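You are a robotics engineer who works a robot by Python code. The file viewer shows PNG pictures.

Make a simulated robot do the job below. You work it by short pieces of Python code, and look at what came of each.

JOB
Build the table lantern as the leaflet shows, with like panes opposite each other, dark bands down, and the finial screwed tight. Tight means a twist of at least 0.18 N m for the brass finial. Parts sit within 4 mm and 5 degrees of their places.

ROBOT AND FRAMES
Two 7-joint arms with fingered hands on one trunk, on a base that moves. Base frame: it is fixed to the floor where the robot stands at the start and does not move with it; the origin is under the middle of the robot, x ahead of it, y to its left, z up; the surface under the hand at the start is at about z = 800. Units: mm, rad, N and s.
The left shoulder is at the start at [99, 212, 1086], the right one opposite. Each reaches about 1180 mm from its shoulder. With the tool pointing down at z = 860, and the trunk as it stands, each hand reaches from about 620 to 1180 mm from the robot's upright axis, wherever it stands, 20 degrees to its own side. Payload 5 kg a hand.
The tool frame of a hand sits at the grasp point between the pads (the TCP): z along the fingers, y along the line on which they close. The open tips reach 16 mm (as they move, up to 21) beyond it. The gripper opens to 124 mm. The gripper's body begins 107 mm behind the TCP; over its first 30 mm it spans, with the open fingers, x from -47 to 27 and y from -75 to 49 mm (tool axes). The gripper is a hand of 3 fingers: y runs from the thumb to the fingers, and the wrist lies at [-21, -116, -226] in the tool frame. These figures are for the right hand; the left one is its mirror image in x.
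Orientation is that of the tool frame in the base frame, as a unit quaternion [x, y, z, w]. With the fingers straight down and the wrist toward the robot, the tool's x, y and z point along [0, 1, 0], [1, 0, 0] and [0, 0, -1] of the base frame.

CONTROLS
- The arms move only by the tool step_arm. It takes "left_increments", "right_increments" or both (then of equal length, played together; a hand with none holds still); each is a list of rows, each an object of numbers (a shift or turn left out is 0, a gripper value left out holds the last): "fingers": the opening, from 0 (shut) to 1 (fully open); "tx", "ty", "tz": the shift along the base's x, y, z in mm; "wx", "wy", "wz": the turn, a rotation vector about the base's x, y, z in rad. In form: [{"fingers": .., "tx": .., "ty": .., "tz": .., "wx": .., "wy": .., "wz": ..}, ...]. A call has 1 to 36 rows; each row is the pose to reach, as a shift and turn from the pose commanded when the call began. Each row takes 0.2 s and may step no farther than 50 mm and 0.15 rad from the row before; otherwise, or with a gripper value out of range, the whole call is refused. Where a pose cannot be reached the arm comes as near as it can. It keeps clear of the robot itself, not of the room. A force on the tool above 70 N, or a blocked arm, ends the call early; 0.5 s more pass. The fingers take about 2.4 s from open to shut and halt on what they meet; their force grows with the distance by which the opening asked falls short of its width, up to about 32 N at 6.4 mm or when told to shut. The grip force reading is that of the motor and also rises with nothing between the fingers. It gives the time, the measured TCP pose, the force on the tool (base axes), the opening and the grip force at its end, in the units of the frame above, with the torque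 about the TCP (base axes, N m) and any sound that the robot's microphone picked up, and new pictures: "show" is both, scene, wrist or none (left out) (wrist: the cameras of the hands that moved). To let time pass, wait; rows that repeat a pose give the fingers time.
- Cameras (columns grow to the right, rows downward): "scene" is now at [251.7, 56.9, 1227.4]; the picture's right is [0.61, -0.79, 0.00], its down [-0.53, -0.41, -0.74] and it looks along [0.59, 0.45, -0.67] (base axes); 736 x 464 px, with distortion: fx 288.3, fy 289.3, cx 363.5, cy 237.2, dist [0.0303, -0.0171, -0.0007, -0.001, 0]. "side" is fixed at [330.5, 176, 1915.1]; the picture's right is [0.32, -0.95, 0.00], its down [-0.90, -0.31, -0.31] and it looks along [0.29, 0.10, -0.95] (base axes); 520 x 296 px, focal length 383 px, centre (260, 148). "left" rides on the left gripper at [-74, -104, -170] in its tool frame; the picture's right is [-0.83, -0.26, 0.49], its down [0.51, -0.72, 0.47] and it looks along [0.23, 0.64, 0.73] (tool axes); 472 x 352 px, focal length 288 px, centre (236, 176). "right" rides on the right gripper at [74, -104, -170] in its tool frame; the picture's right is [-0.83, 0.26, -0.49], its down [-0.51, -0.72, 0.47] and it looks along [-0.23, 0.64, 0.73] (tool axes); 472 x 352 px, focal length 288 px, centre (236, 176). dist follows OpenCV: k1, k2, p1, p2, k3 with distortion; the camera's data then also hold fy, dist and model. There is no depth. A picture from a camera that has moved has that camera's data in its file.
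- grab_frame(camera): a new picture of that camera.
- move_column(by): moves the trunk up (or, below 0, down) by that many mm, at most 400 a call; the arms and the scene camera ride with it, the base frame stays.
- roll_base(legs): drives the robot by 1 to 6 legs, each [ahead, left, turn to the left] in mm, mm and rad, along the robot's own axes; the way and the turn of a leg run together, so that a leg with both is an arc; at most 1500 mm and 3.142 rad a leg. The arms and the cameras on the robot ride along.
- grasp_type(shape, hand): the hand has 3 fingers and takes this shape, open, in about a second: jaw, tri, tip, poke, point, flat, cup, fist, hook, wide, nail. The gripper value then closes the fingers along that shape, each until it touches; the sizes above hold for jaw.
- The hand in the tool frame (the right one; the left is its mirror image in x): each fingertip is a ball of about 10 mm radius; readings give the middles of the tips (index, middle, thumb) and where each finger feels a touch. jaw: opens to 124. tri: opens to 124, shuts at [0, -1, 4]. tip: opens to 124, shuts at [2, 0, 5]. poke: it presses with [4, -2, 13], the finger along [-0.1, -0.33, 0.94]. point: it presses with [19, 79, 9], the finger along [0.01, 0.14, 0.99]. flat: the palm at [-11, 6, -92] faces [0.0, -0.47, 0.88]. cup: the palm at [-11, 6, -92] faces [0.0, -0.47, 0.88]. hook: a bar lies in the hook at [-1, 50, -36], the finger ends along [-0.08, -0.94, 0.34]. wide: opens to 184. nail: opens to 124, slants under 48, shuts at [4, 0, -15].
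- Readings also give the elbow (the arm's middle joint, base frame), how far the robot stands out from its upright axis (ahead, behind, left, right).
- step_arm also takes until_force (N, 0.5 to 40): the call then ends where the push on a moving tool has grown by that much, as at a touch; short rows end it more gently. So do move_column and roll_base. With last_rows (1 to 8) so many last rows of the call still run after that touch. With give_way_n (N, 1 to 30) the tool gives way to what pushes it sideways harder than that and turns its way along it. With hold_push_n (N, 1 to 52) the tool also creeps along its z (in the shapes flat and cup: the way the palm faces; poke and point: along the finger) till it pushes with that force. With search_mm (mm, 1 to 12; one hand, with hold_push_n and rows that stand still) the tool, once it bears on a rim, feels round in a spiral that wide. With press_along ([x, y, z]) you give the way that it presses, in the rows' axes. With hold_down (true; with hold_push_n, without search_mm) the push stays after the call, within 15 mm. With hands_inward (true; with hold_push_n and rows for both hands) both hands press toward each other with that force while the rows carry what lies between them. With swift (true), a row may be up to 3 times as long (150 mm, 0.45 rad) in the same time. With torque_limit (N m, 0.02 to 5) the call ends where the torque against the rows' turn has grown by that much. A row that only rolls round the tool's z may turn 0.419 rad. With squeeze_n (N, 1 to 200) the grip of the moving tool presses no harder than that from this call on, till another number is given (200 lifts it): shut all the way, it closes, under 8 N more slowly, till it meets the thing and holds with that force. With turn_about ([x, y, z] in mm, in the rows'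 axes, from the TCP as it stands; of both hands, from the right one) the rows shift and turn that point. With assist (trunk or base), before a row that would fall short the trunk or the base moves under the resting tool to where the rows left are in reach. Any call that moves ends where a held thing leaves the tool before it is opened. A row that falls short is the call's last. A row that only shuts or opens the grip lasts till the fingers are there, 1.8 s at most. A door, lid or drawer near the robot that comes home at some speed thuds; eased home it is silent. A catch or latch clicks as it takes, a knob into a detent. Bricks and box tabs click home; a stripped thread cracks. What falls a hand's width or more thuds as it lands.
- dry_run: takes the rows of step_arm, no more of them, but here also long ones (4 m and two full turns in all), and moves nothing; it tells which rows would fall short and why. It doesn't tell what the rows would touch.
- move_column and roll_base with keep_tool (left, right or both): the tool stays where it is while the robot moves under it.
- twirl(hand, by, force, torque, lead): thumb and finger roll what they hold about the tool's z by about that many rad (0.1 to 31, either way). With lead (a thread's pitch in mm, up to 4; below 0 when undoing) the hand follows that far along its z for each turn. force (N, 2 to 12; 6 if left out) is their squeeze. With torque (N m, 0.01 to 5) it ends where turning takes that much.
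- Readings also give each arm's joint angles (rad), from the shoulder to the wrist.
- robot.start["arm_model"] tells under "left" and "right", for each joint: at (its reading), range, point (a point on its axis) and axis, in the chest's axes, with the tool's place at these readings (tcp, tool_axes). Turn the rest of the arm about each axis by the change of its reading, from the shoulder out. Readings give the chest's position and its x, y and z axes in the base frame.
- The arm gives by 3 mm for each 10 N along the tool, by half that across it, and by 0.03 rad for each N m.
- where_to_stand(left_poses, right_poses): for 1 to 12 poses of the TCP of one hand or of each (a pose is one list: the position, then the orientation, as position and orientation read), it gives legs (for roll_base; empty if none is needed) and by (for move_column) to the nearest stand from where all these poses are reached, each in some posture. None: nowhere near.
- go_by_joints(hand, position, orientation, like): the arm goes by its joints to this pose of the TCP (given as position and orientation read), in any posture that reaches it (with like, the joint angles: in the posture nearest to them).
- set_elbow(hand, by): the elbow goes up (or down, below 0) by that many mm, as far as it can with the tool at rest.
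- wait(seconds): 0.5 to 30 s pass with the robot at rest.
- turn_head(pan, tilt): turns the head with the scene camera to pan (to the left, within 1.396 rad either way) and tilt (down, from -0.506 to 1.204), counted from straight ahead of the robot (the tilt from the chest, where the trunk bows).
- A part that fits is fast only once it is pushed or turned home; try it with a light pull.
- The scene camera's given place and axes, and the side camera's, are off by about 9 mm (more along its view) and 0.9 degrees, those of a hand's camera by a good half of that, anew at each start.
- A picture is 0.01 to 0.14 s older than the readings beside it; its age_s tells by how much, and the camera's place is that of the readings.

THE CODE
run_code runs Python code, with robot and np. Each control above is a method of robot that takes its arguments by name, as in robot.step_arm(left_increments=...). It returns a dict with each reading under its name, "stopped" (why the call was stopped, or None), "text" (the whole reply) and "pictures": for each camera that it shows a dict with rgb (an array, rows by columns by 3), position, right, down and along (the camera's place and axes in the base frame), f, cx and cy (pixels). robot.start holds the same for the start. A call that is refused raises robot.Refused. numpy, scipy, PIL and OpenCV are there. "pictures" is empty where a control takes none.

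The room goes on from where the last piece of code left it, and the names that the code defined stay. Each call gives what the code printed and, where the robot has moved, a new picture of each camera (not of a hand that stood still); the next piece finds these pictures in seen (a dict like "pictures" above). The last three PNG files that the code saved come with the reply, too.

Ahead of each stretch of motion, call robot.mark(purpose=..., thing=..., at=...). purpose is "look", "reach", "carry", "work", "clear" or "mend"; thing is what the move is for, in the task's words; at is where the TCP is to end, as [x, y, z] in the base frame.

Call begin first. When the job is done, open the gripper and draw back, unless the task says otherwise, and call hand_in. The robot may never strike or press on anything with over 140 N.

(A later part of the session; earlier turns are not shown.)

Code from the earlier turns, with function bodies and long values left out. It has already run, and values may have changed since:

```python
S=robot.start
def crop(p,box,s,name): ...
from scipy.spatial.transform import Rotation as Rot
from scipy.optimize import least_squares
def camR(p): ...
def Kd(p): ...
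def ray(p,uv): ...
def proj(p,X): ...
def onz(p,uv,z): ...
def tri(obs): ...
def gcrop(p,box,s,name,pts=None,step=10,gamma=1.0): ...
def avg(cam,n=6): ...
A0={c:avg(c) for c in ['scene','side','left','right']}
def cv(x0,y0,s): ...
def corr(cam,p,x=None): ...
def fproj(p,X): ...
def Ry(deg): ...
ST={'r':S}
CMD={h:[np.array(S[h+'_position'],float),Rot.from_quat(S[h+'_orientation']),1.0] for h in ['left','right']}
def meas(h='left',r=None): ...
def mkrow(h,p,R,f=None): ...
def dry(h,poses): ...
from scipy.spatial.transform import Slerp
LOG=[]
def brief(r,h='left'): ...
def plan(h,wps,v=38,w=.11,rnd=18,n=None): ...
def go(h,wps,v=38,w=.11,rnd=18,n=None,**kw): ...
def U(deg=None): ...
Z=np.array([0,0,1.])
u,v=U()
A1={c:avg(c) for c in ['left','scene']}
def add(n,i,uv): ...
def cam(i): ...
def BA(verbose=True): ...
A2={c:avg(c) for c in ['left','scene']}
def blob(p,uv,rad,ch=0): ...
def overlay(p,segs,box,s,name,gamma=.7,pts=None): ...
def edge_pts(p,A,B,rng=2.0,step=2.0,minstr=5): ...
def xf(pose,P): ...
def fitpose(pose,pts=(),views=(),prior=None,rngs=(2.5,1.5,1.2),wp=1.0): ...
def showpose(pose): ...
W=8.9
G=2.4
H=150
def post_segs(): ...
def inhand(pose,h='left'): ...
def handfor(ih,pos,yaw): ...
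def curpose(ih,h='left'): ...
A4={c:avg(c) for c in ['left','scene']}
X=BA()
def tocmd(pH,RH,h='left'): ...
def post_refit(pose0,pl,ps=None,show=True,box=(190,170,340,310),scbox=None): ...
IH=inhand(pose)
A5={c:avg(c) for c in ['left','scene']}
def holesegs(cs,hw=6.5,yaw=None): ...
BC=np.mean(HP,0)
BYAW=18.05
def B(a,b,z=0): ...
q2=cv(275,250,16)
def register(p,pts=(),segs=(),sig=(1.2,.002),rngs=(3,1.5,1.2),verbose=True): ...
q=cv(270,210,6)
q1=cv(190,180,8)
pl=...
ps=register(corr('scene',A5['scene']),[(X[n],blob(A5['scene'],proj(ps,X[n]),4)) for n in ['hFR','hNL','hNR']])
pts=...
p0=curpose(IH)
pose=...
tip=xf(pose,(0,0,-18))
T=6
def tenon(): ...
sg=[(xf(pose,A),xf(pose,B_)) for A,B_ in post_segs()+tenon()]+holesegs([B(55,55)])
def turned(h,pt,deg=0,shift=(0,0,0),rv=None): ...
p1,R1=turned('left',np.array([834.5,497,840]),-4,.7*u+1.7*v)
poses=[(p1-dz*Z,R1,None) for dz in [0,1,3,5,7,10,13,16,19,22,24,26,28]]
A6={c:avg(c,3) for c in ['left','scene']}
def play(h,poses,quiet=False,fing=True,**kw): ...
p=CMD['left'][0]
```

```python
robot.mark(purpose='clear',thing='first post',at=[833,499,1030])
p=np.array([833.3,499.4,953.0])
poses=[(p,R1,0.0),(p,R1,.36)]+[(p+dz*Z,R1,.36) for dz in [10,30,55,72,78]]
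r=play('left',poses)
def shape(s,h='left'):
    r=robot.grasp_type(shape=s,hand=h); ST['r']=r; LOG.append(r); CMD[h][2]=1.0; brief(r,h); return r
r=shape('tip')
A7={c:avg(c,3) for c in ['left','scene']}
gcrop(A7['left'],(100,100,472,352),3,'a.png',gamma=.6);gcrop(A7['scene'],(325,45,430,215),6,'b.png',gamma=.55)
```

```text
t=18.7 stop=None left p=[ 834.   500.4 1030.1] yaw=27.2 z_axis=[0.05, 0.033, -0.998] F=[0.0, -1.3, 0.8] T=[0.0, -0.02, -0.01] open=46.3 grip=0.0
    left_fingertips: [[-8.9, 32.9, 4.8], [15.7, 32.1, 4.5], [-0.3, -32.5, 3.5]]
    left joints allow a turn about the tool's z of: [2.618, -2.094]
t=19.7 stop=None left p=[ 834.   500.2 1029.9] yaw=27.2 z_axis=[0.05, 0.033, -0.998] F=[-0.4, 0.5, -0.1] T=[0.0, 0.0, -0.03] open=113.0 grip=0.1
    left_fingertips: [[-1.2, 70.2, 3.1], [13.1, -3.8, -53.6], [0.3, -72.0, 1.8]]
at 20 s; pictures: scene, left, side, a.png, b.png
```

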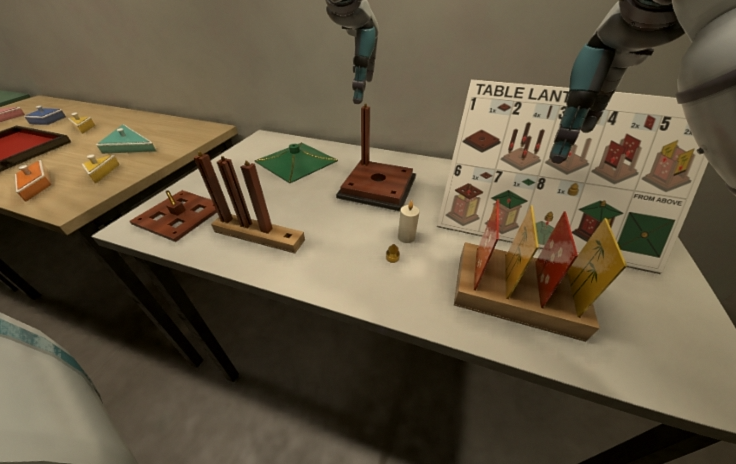

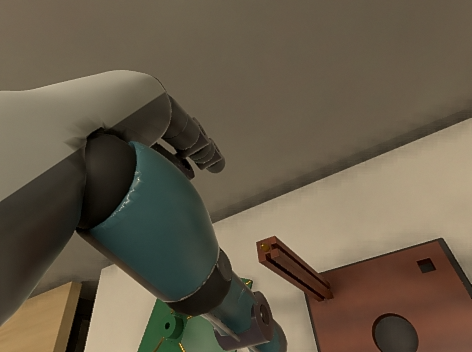

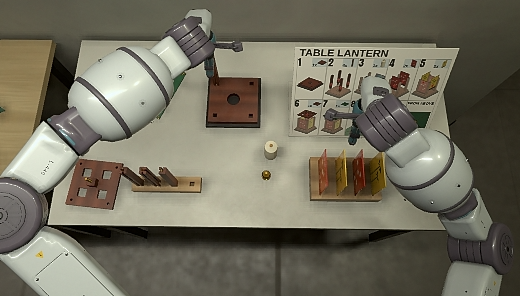

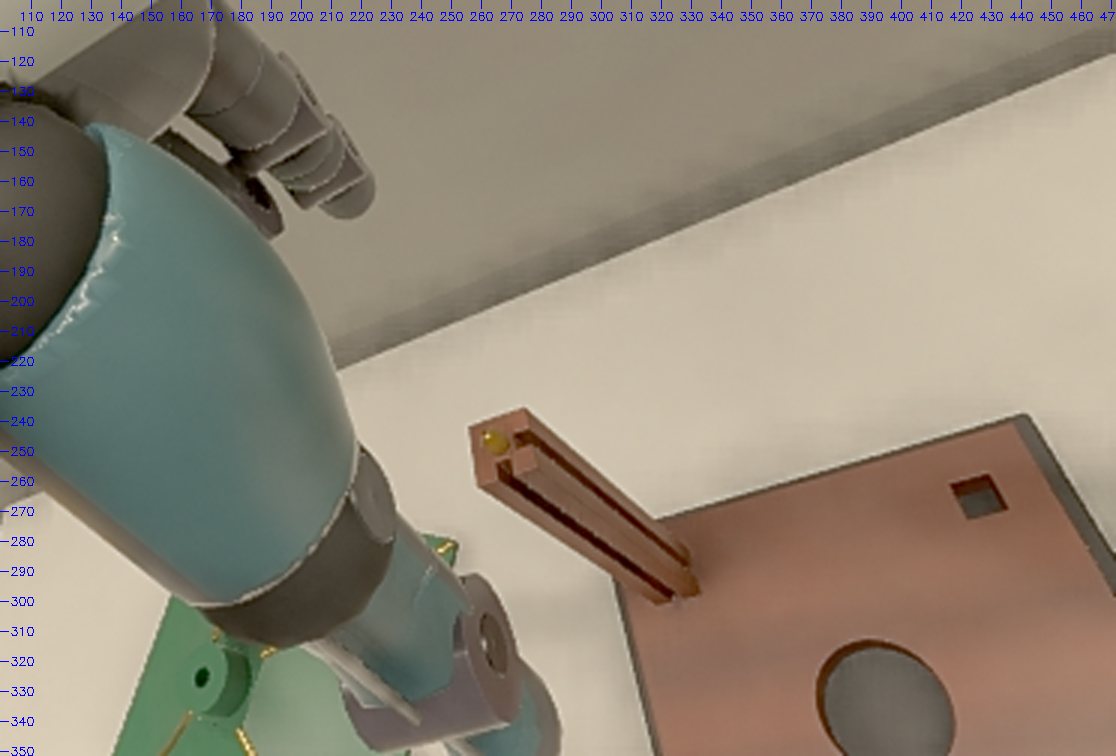

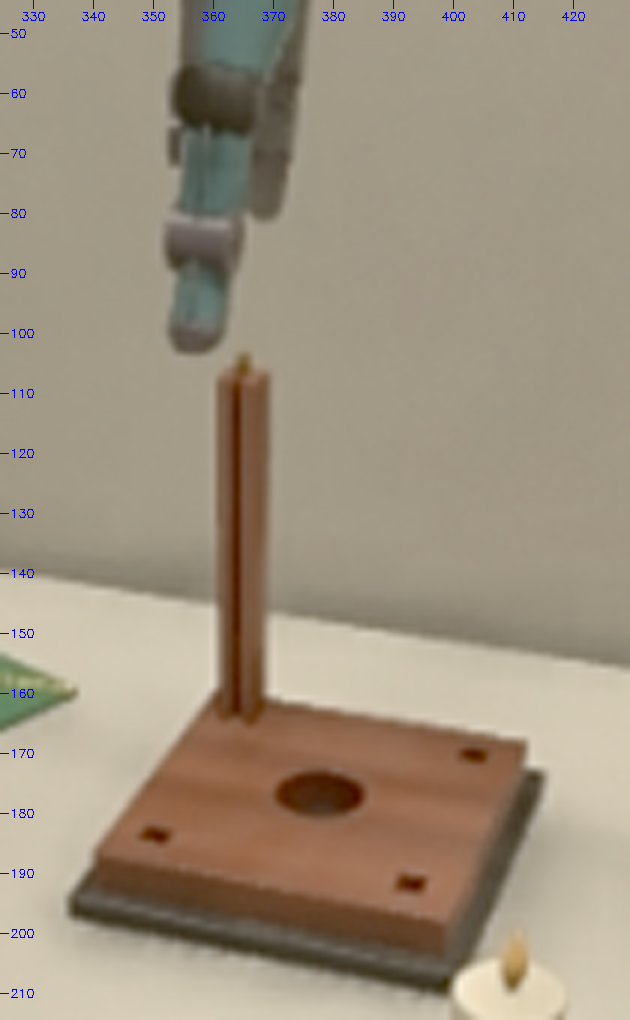

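```python
MOUNT=np.array([-73.3,-104.3,-170.2])
def snap(cams=('left','scene'),n=4,free=True):
    A={c:avg(c,n) for c in cams}
    if 'left' in A:
        pT,RT=meas(); est=[A['left']['position'],pT+RT.apply(MOUNT)]
        if free: est.append(CMD['left'][0]+CMD['left'][1].apply(MOUNT))
        A['left']['position']=np.mean(est,0)
    return A
for i,Aa,rr in [('l0',A0,S),('l1',A1,LOG[0]),('l2',A2,LOG[2]),('l4',A4,LOG[4])]:
    pT,RT=meas('left',rr); Aa['left']['position']=(Aa['left']['position']+pT+RT.apply(MOUNT))/2
A7=snap()
POST={1:X['p1']*[1,1,0],2:X['p2']*[1,1,0],3:X['p3']*[1,1,0]}; print(POST,X['p4'],X['p4FR'])
tgt=POST[1]+1.0*v+1012*Z
robot.mark(purpose='reach',thing='second post',at=(tgt-55*Z).tolist())
r=go('left',[(CMD['left'][0]*.5+tgt*.5+12*Z,Ry(21),.6),(tgt+[8,0,10],Ry(18),.32),(tgt,Ry(18),.30)],v=40,rnd=10)
A8=snap(); pl=corr('left',A8['left'])
pose=np.r_[POST[1][:2],825.6,0,0,np.radians(18-90)]
overlay(pl,[(xf(pose,A),xf(pose,B_)) for A,B_ in post_segs()],(190,170,400,330),6,'a.png',gamma=.6,pts=proj(pl,[X[n] for n in ['b3NL','b3NR','b2NR','b2NL','b1NR','p2','p3','rkNR','rkFR']]))
```

```text
{1: array([462.58, 592.85,   0.  ]), 2: array([478.1 , 544.64,   0.  ]), 3: array([493.59, 497.59,   0.  ])} [509.08 450.75 984.54] [520.21 445.08 975.6 ]
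t=22.6 stop=None left p=[ 460.2  594.3 1011.1] yaw=18.2 z_axis=[0.005, 0.004, -1.0] F=[0.1, 1.0, 0.5] T=[-0.01, 0.01, 0.01] open=37.1 grip=0.0
    left_fingertips: [[-2.0, 25.2, 4.5], [13.0, -4.6, -58.2], [-0.7, -28.8, 2.8]]
    left joints allow a turn about the tool's z of: [2.094, -0.698]
at 23 s; pictures: scene, left, side, a.png
```

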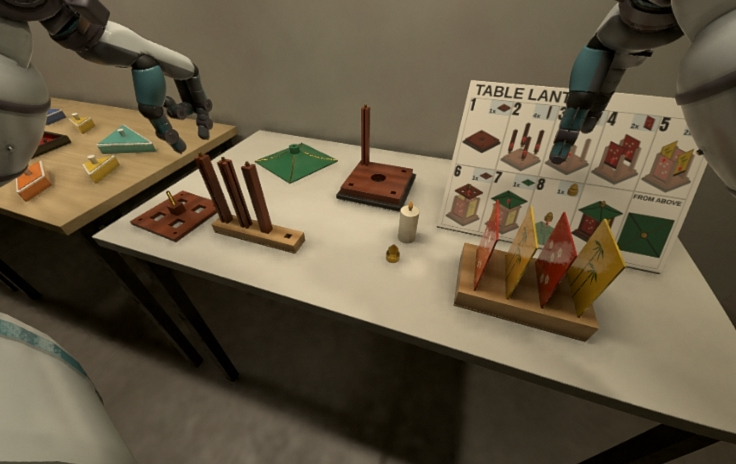

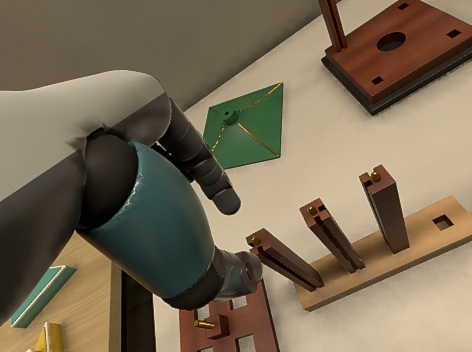

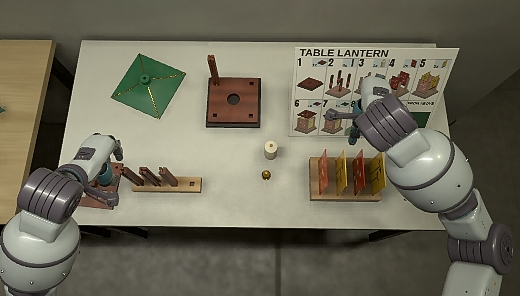

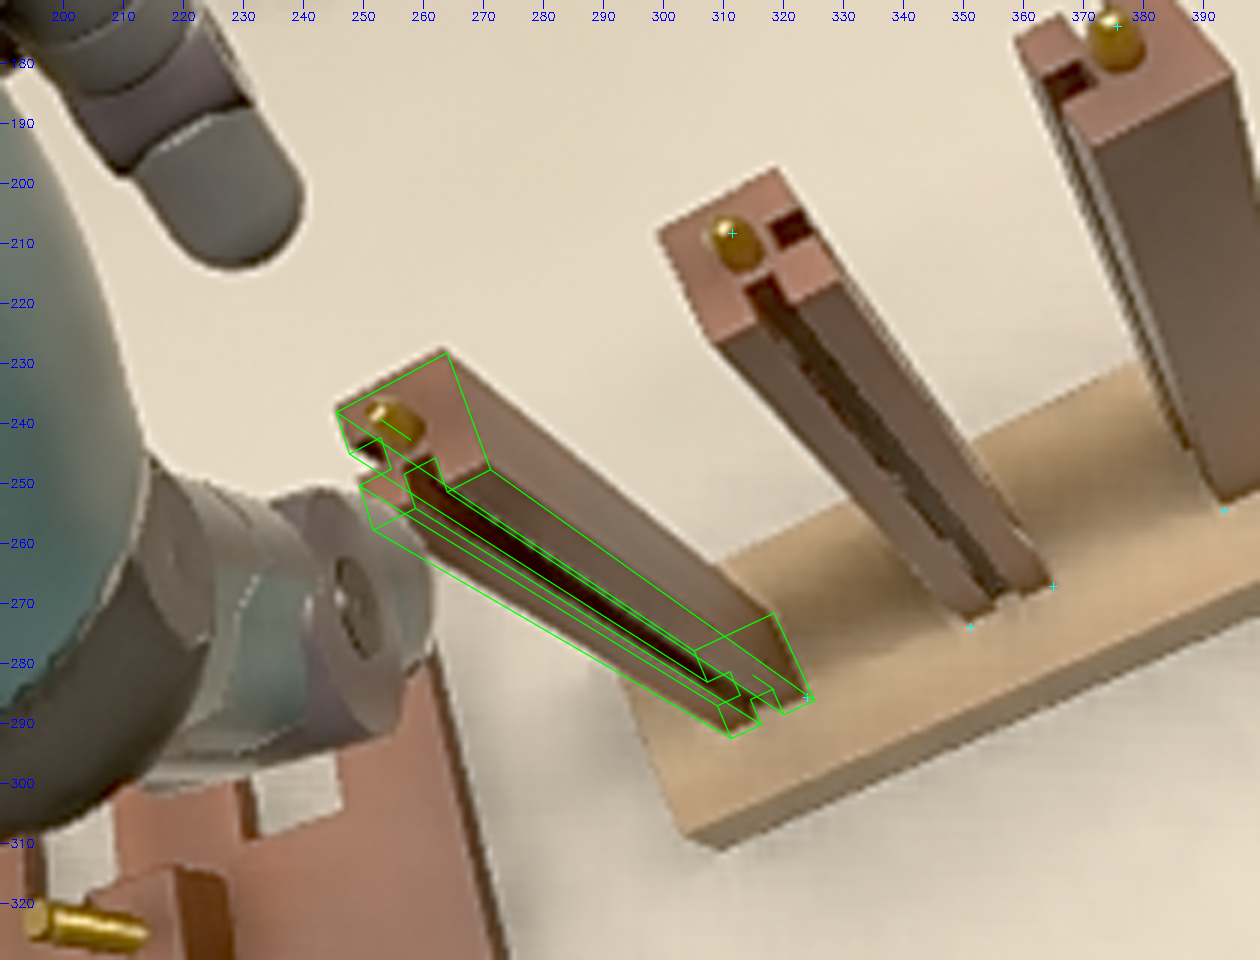

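```python
tgt=POST[1]+1.4*v+957.5*Z
r=go('left',[(tgt,Ry(18),.26)],v=22,quiet=True)
r=play('left',[(tgt,Ry(18),0.0)],squeeze_n=25)
robot.mark(purpose='carry',thing='second post',at=B(55,-55,132).tolist())
r=go('left',[(tgt+42*Z,)],v=16)
A9=snap(); pl=corr('left',A9['left']); ps=corr('scene',A9['scene'])
pose=np.r_[POST[1][:2],825.6+42,0,0,np.radians(18-90)]
sg=[(xf(pose,A),xf(pose,B_)) for A,B_ in post_segs()]
overlay(pl,sg,(190,180,340,310),8,'a.png',gamma=.6);overlay(ps,sg,(150,90,260,250),7,'b.png',gamma=.6)
```

```text
t=25.6 stop=None left p=[460.6 594.8 957.9] yaw=18.2 z_axis=[0.006, 0.001, -1.0] F=[0.1, 0.2, -0.7] T=[0.03, -0.03, 0.05] open=12.4 grip=25.3
    left_mean force: [0.16, 0.15, 0.28]
    left_fingertips: [[-4.0, 12.2, 3.9], [13.0, -4.6, -62.6], [1.0, -16.1, 3.3]]
    left_touch: [[-3.4, 7.9, 6.0], -, [-0.5, -11.7, 1.4]]
    right_mean force: [0.2, 0.04, 0.01]
    left joints allow a turn about the tool's z of: [2.269, -0.873]
t=27.0 stop=None left p=[460.1 595.9 998.2] yaw=18.2 z_axis=[0.004, 0.002, -1.0] F=[-0.6, -0.2, -0.8] T=[0.01, 0.0, 0.0] open=11.7 grip=25.1
    left_fingertips: [[-3.0, 13.3, 4.1], [13.6, -2.8, -71.0], [2.6, -16.5, 3.4]]
    left_touch: [[-2.8, 6.9, 4.8], -, [-0.5, -11.1, 1.7]]
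    left joints allow a turn about the tool's z of: [2.094, -0.873]
at 27 s; pictures: scene, left, side, a.png, b.png
```

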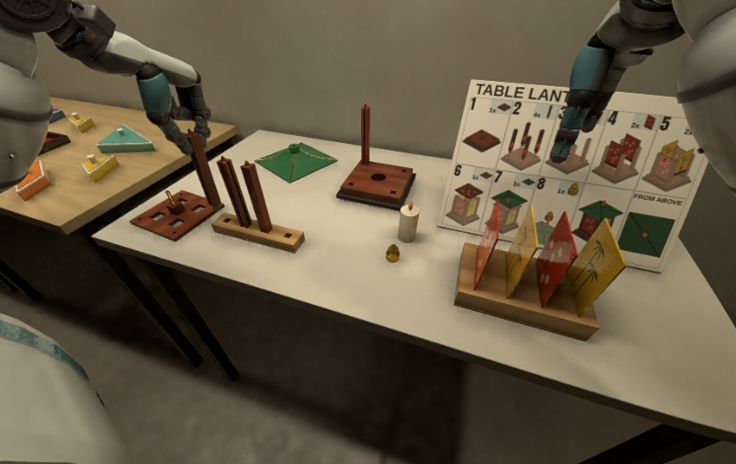

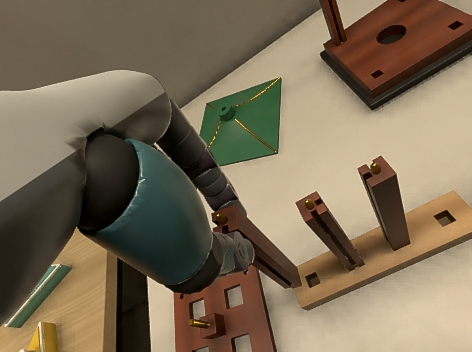

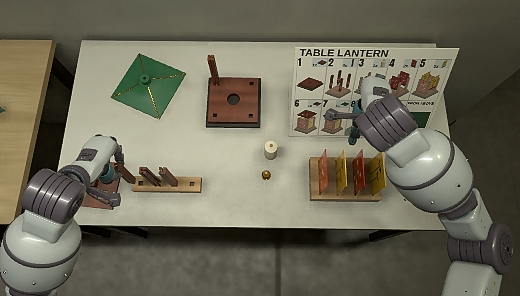

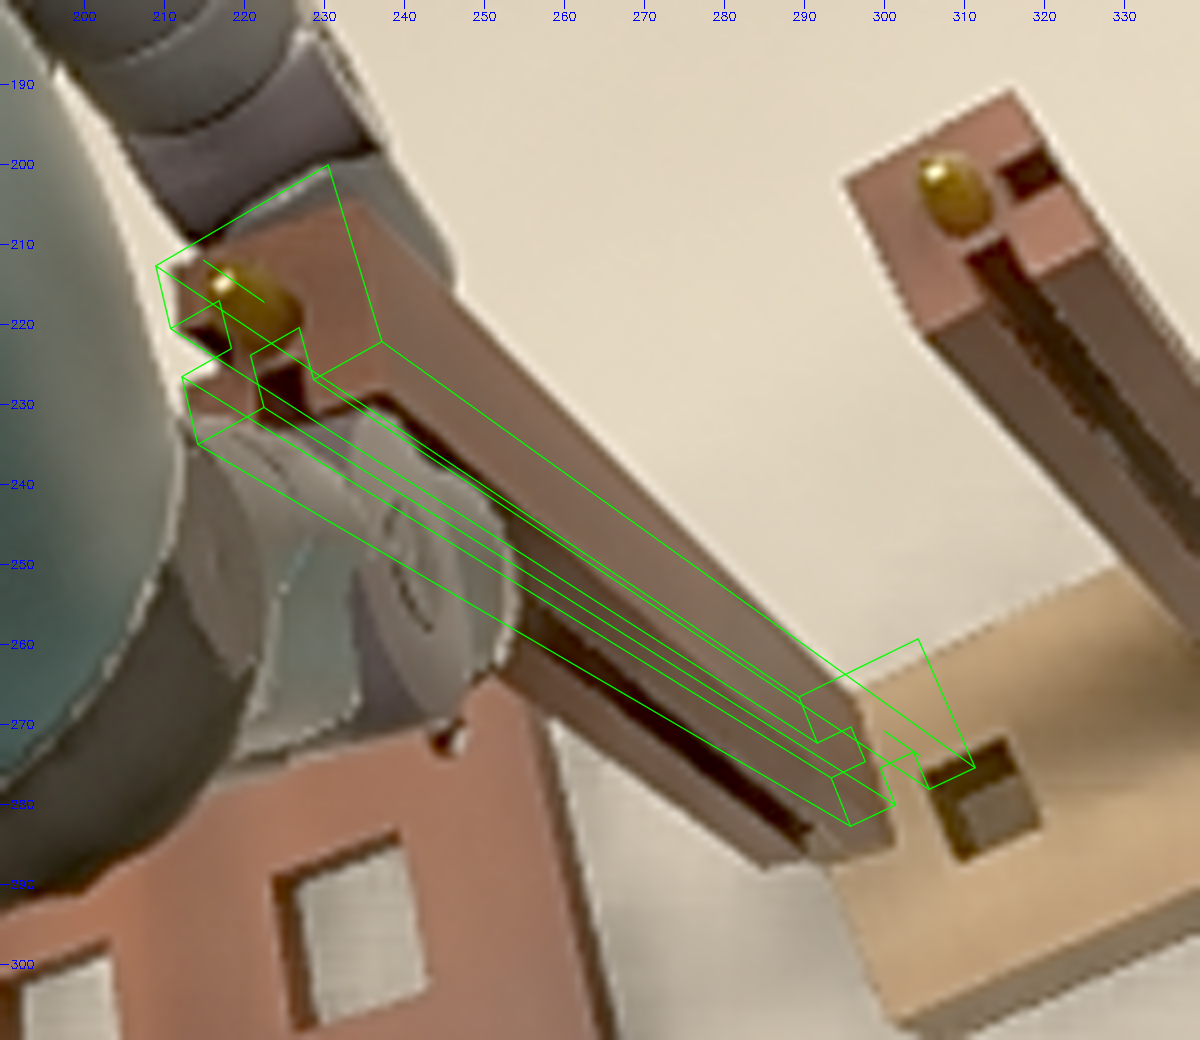

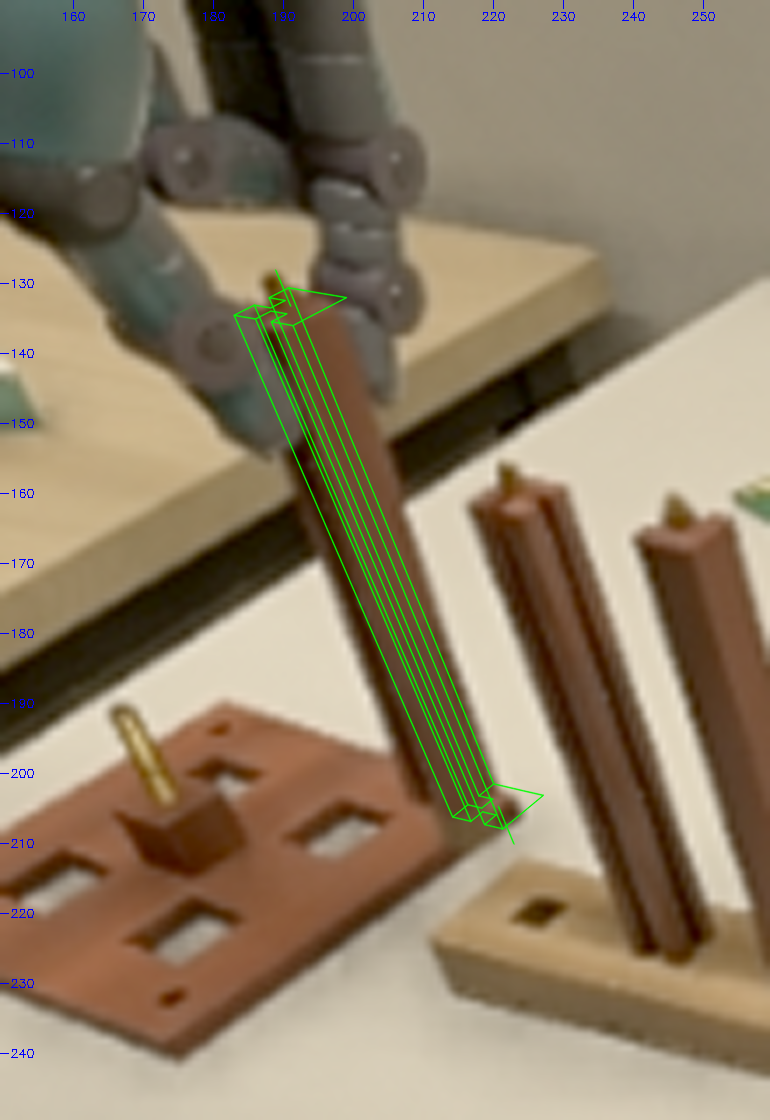

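```python
def psegs(k):
    Rk=Rot.from_euler('z',90*k,degrees=True); return [(Rk.apply(A),Rk.apply(B_)) for A,B_ in post_segs()+tenon()]
q=cv(190,180,8); q2=cv(150,90,7)
pts=[(pl,(W,-W,H),q(356,197)),(pl,(-W,-W,H),q(383,392)),(pl,(W,W,H),q(171,268)),(pl,(-W,-G,H),q(307,413)),(pl,(-W,-W,0),q(895,846)),(pl,(W,-W,0),q(865,705)),(pl,(-W,W,0),q(765,870)),(ps,(0,0,H+9),q2(268,272))]
p0=np.r_[POST[1][:2],825.6+42,0,0,np.radians(18)]
pose=fitpose(p0,pts,prior=lambda x:(x[2]-p0[2])*.5)
VL=[((W,-W,5),(W,-W,105)),((-W,W,5),(-W,W,75))]
pose=fitpose(pose,pts,[(pl,VL),(ps,[((-W,W,25),(-W,W,100)),((W,-W,25),(W,-W,100))])],prior=lambda x:(x[2]-p0[2])*.5); showpose(pose)
sg=[(xf(pose,A),xf(pose,B_)) for A,B_ in psegs(-1)]
overlay(pl,sg,(190,180,340,310),8,'a.png',gamma=.6);overlay(ps,sg,(150,90,260,250),7,'b.png',gamma=.6)
def inhand(pose,h='left'):
    pT,RT=CMD[h][:2]; return RT.inv().apply(pose[:3]-pT),RT.inv()*Rot.from_rotvec(pose[3:])
def curpose(ih,h='left'):
    pT,RT=CMD[h][:2]; return np.r_[pT+RT.apply(ih[0]),(RT*ih[1]).as_rotvec()]
IH=inhand(pose); print(IH[0])
pH,RH=handfor(IH,B(55,-55,25),18); print(pH)
pl_=plan('left',[(CMD['left'][0]+50*u+4*Z,),(pH-40*u+15*v+14*Z,RH),(pH,RH)],v=36,rnd=15)
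dry('left',[(a,b) for a,b,_ in pl_]+[(pH-26*Z,RH)])
```

```text
fit rms 0.29 n 17
fit rms 0.22 n 93
origin [456.41 602.94 867.69] yaw 9.1 axis (deg) [ 1.54 -4.07]
[ 10.1   -2.75 131.81]
[870.47 394.23 991.95]
every row is in reach
left fingertips at the last pose, as now bent (base frame): [[883.0, 398.0, 961.0], [858.0, 410.0, 1035.0], [854.0, 389.0, 962.0]]
at 27 s; pictures: scene, side, a.png, b.png
```

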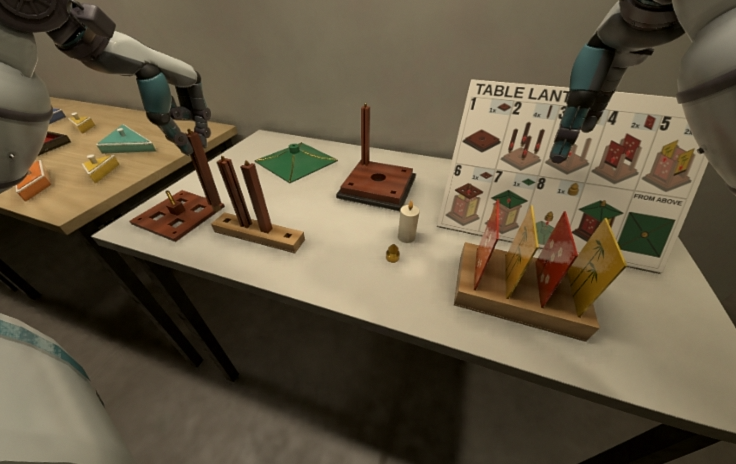

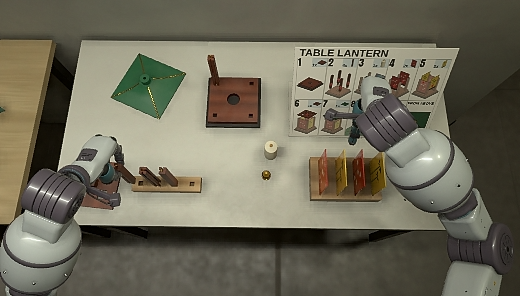

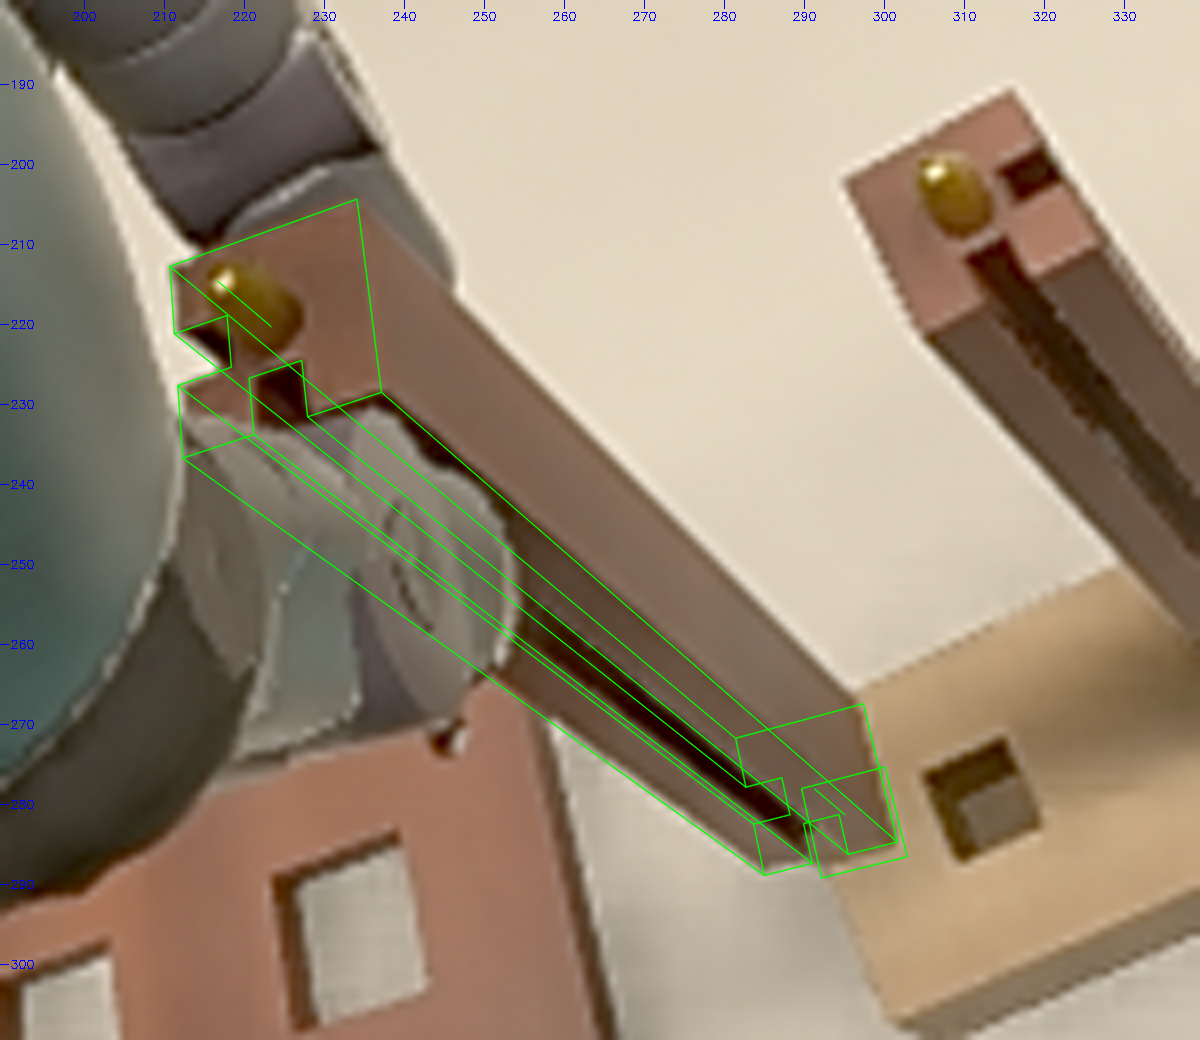

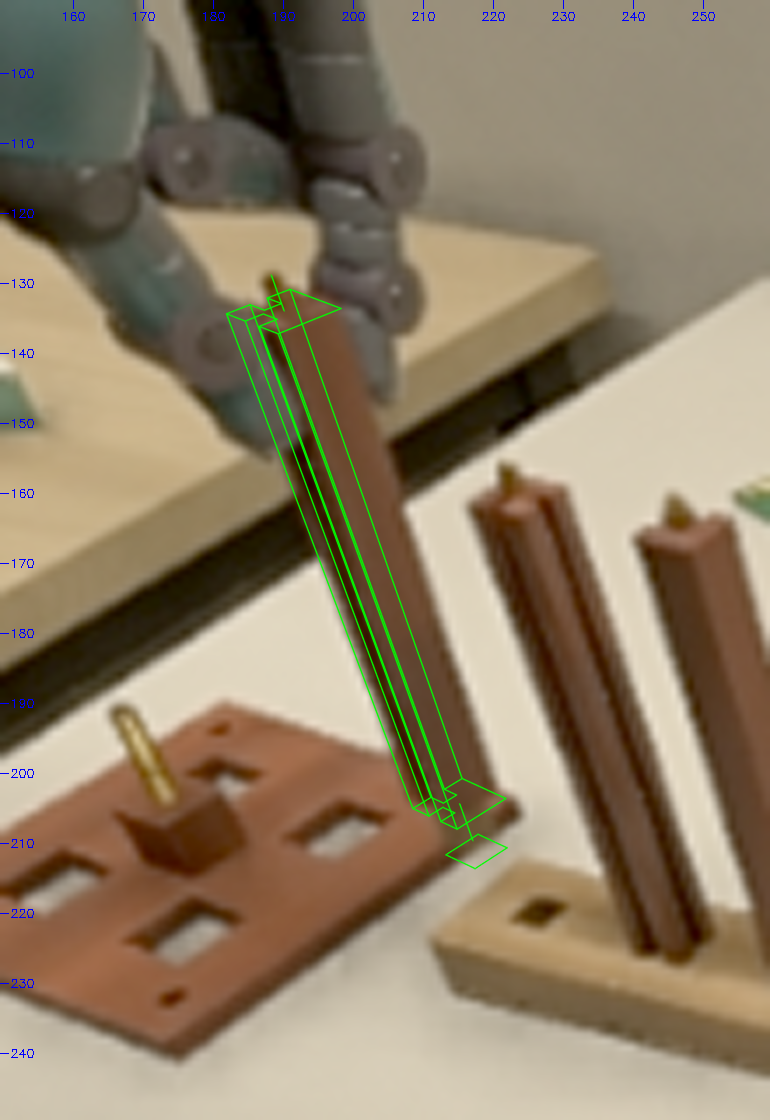

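```python
r=play('left',pl_,fing=False)
A10=snap(); pl=corr('left',A10['left']); ps=corr('scene',A10['scene']); pose=curpose(IH)
HS=[B(55,55),B(55,-55),B(-55,55),B(-55,-55)]
sg=[(xf(pose,A),xf(pose,B_)) for A,B_ in psegs(-1)]+holesegs(HS,yaw=BYAW)
overlay(pl,sg,(190,180,340,310),8,'a.png',gamma=.55); overlay(ps,sg,(345,85,430,200),10,'b.png',gamma=.55)
gcrop(A10['left'],(270,255,330,310),16,'c.png',gamma=.55,step=5)
```

```text
t=30.6 stop=None left p=[869.4 393.6 990.3] yaw=26.8 z_axis=[0.033, -0.065, -0.997] F=[0.0, -0.3, -0.5] T=[0.0, -0.01, -0.01] open=10.3 grip=24.8
    left_fingertips: [[-3.4, 13.5, 5.8], [13.6, -2.8, -71.0], [-2.9, -15.7, 3.4]]
    left_touch: [[-2.3, 7.1, 5.0], -, [-2.1, -10.7, 3.2]]
    left joints allow a turn about the tool's z of: [2.618, -1.571]
at 31 s; pictures: scene, left, side, a.png, b.png, c.png
```

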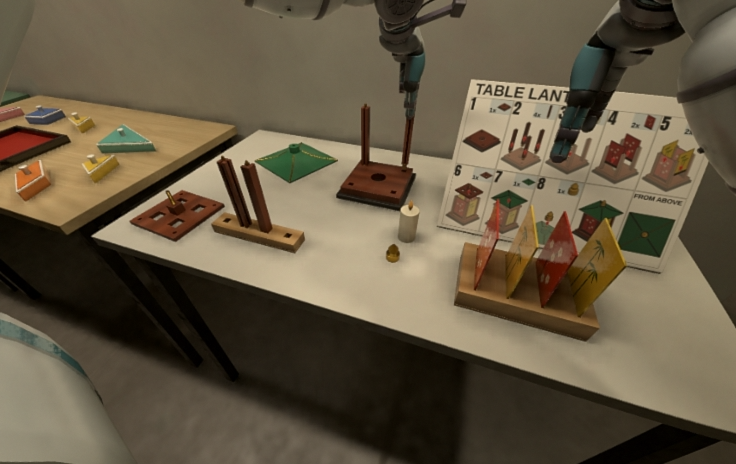

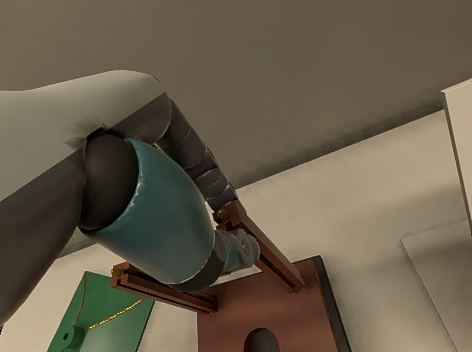

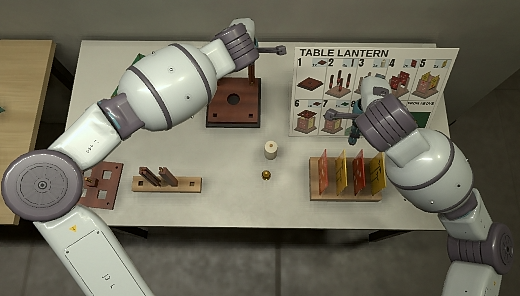

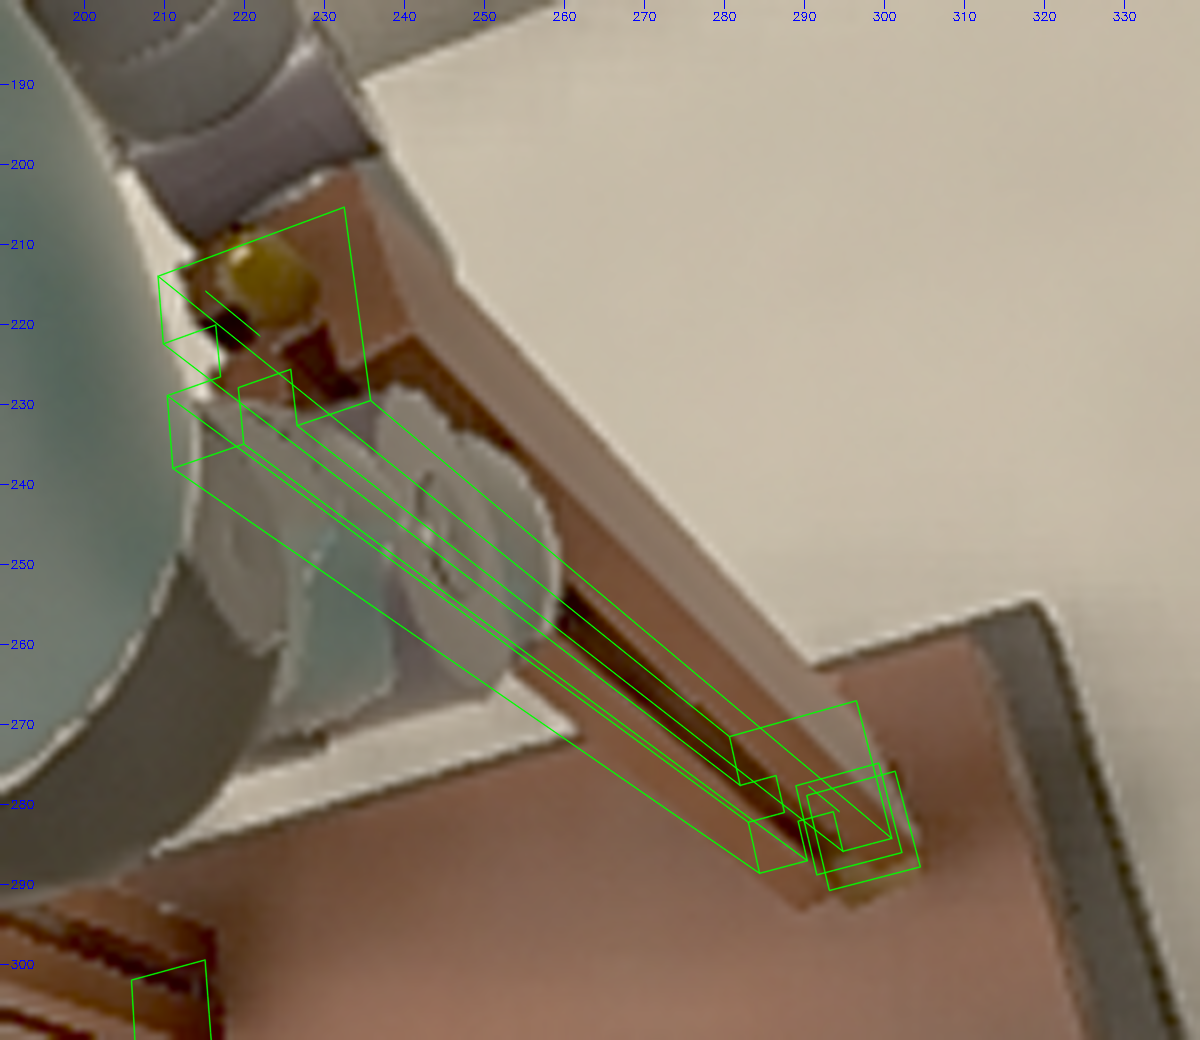

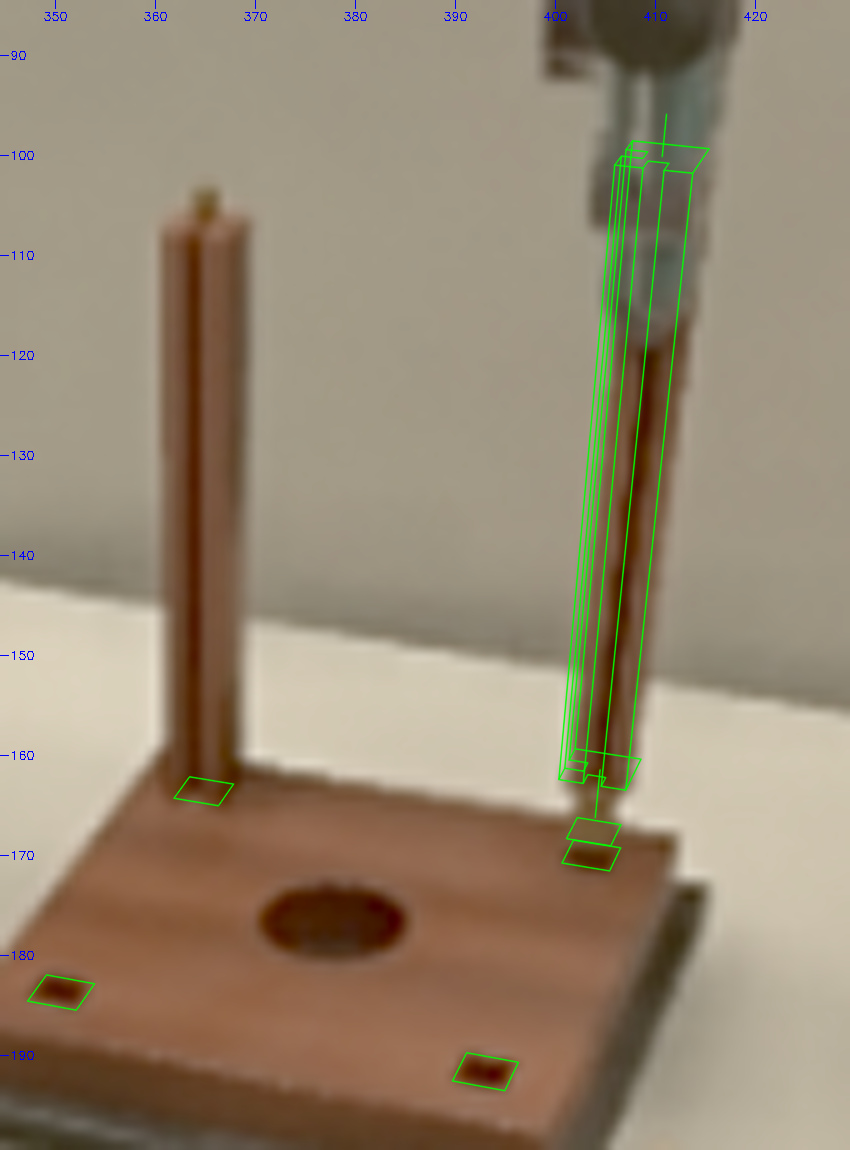

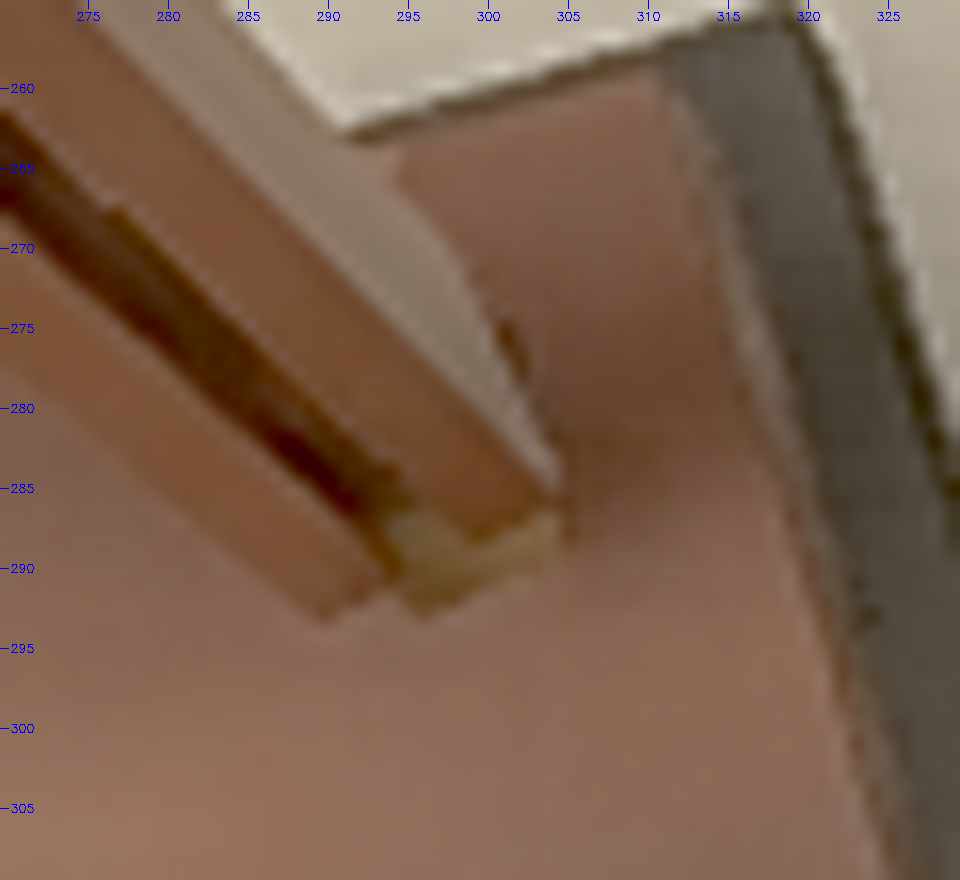

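```python
print([((X[n]-BC)@u,(X[n]-BC)@v) for n in ['cFL','cFR','cNL','cNR']])
q=cv(190,180,8); q2=cv(270,255,16)
def circ(c,r,a0=0,a1=360,n=16):
    a=np.radians(np.linspace(a0,a1,n+1)); P_=c+r*(np.cos(a)[:,None]*u+np.sin(a)[:,None]*v); return list(zip(P_[:-1],P_[1:]))
l7=corr('left',A7['left']); 
print([np.round([(Y-BC)@u,(Y-BC)@v],1) for Y in [onz(l7,cv(100,100,3)(*w),834.75) for w in [(873,640),(816,695),(955,715)]]])
pl=register(corr('left',A10['left']),[(B(75.2,-75.2),q2(660,65))],[(B(40,-75.2),B(-10,-75.2))]+circ(B(0,0),19,-70,70,5))
ps=register(corr('scene',A10['scene']),[(X[n],blob(A10['scene'],proj(ps,X[n]),4)) for n in ['hNL','hNR']])
pts=[(pl,(W,-W,H),q(357,168)),(pl,(-W,-W,H),q(414,334)),(pl,(W,W,H),q(176,265)),(pl,(-W,-G,H),q(341,368)),(pl,(-W,-W,0),q2(560,497)),(pl,(-W,W,0),q2(325,622))]
p0=curpose(IH)
pose=fitpose(p0,pts,prior=lambda x:(x[2]-p0[2])*2)
pose=fitpose(pose,pts,[(pl,[((W,-W,15),(W,-W,105)),((-W,-W,5),(-W,-W,80)),((-W,W,5),(-W,W,75))]),(ps,[((-W,W,20),(-W,W,100)),((-W,-W,20),(-W,-W,100))])],prior=lambda x:(x[2]-p0[2])*2); showpose(pose)
tip=xf(pose,(0,0,-18))-HS[1]; print('tip-hole',tip@u,tip@v,tip[2])
sg=[(xf(pose,A),xf(pose,B_)) for A,B_ in psegs(-1)]+holesegs(HS,yaw=BYAW)+circ(B(0,0),19)+holesegs([BC],75.2,BYAW)
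overlay(pl,sg,(190,180,360,352),7,'a.png',gamma=.55); overlay(pl,sg,(270,255,330,310),16,'b.png',gamma=.55)
```

```text
[(np.float64(74.53560925786374), np.float64(75.13765632487718)), (np.float64(74.40424405802503), np.float64(-75.18545700321566)), (np.float64(-76.08805404135296), np.float64(74.94103005405535)), (np.float64(-75.456432301259), np.float64(-75.28750592543796))]
[array([20.3, -6.5]), array([ 7.8, 17.3]), array([ -4.8, -20.9])]
register [-0.53  1.88 -0.53] [1.96 0.94 1.46] rms 0.18
register [ 0.02 -0.04  0.08] [ 0.01 -0.11  0.16] rms 0.09
fit rms 0.3 n 13
fit rms 0.17 n 102
origin [862.39 390.41 859.74] yaw 29.5 axis (deg) [2.56 0.4 ]
tip-hole -7.404335034210251 -0.714661156257338 7.0084005775914875
at 31 s; pictures: a.png, b.png
```

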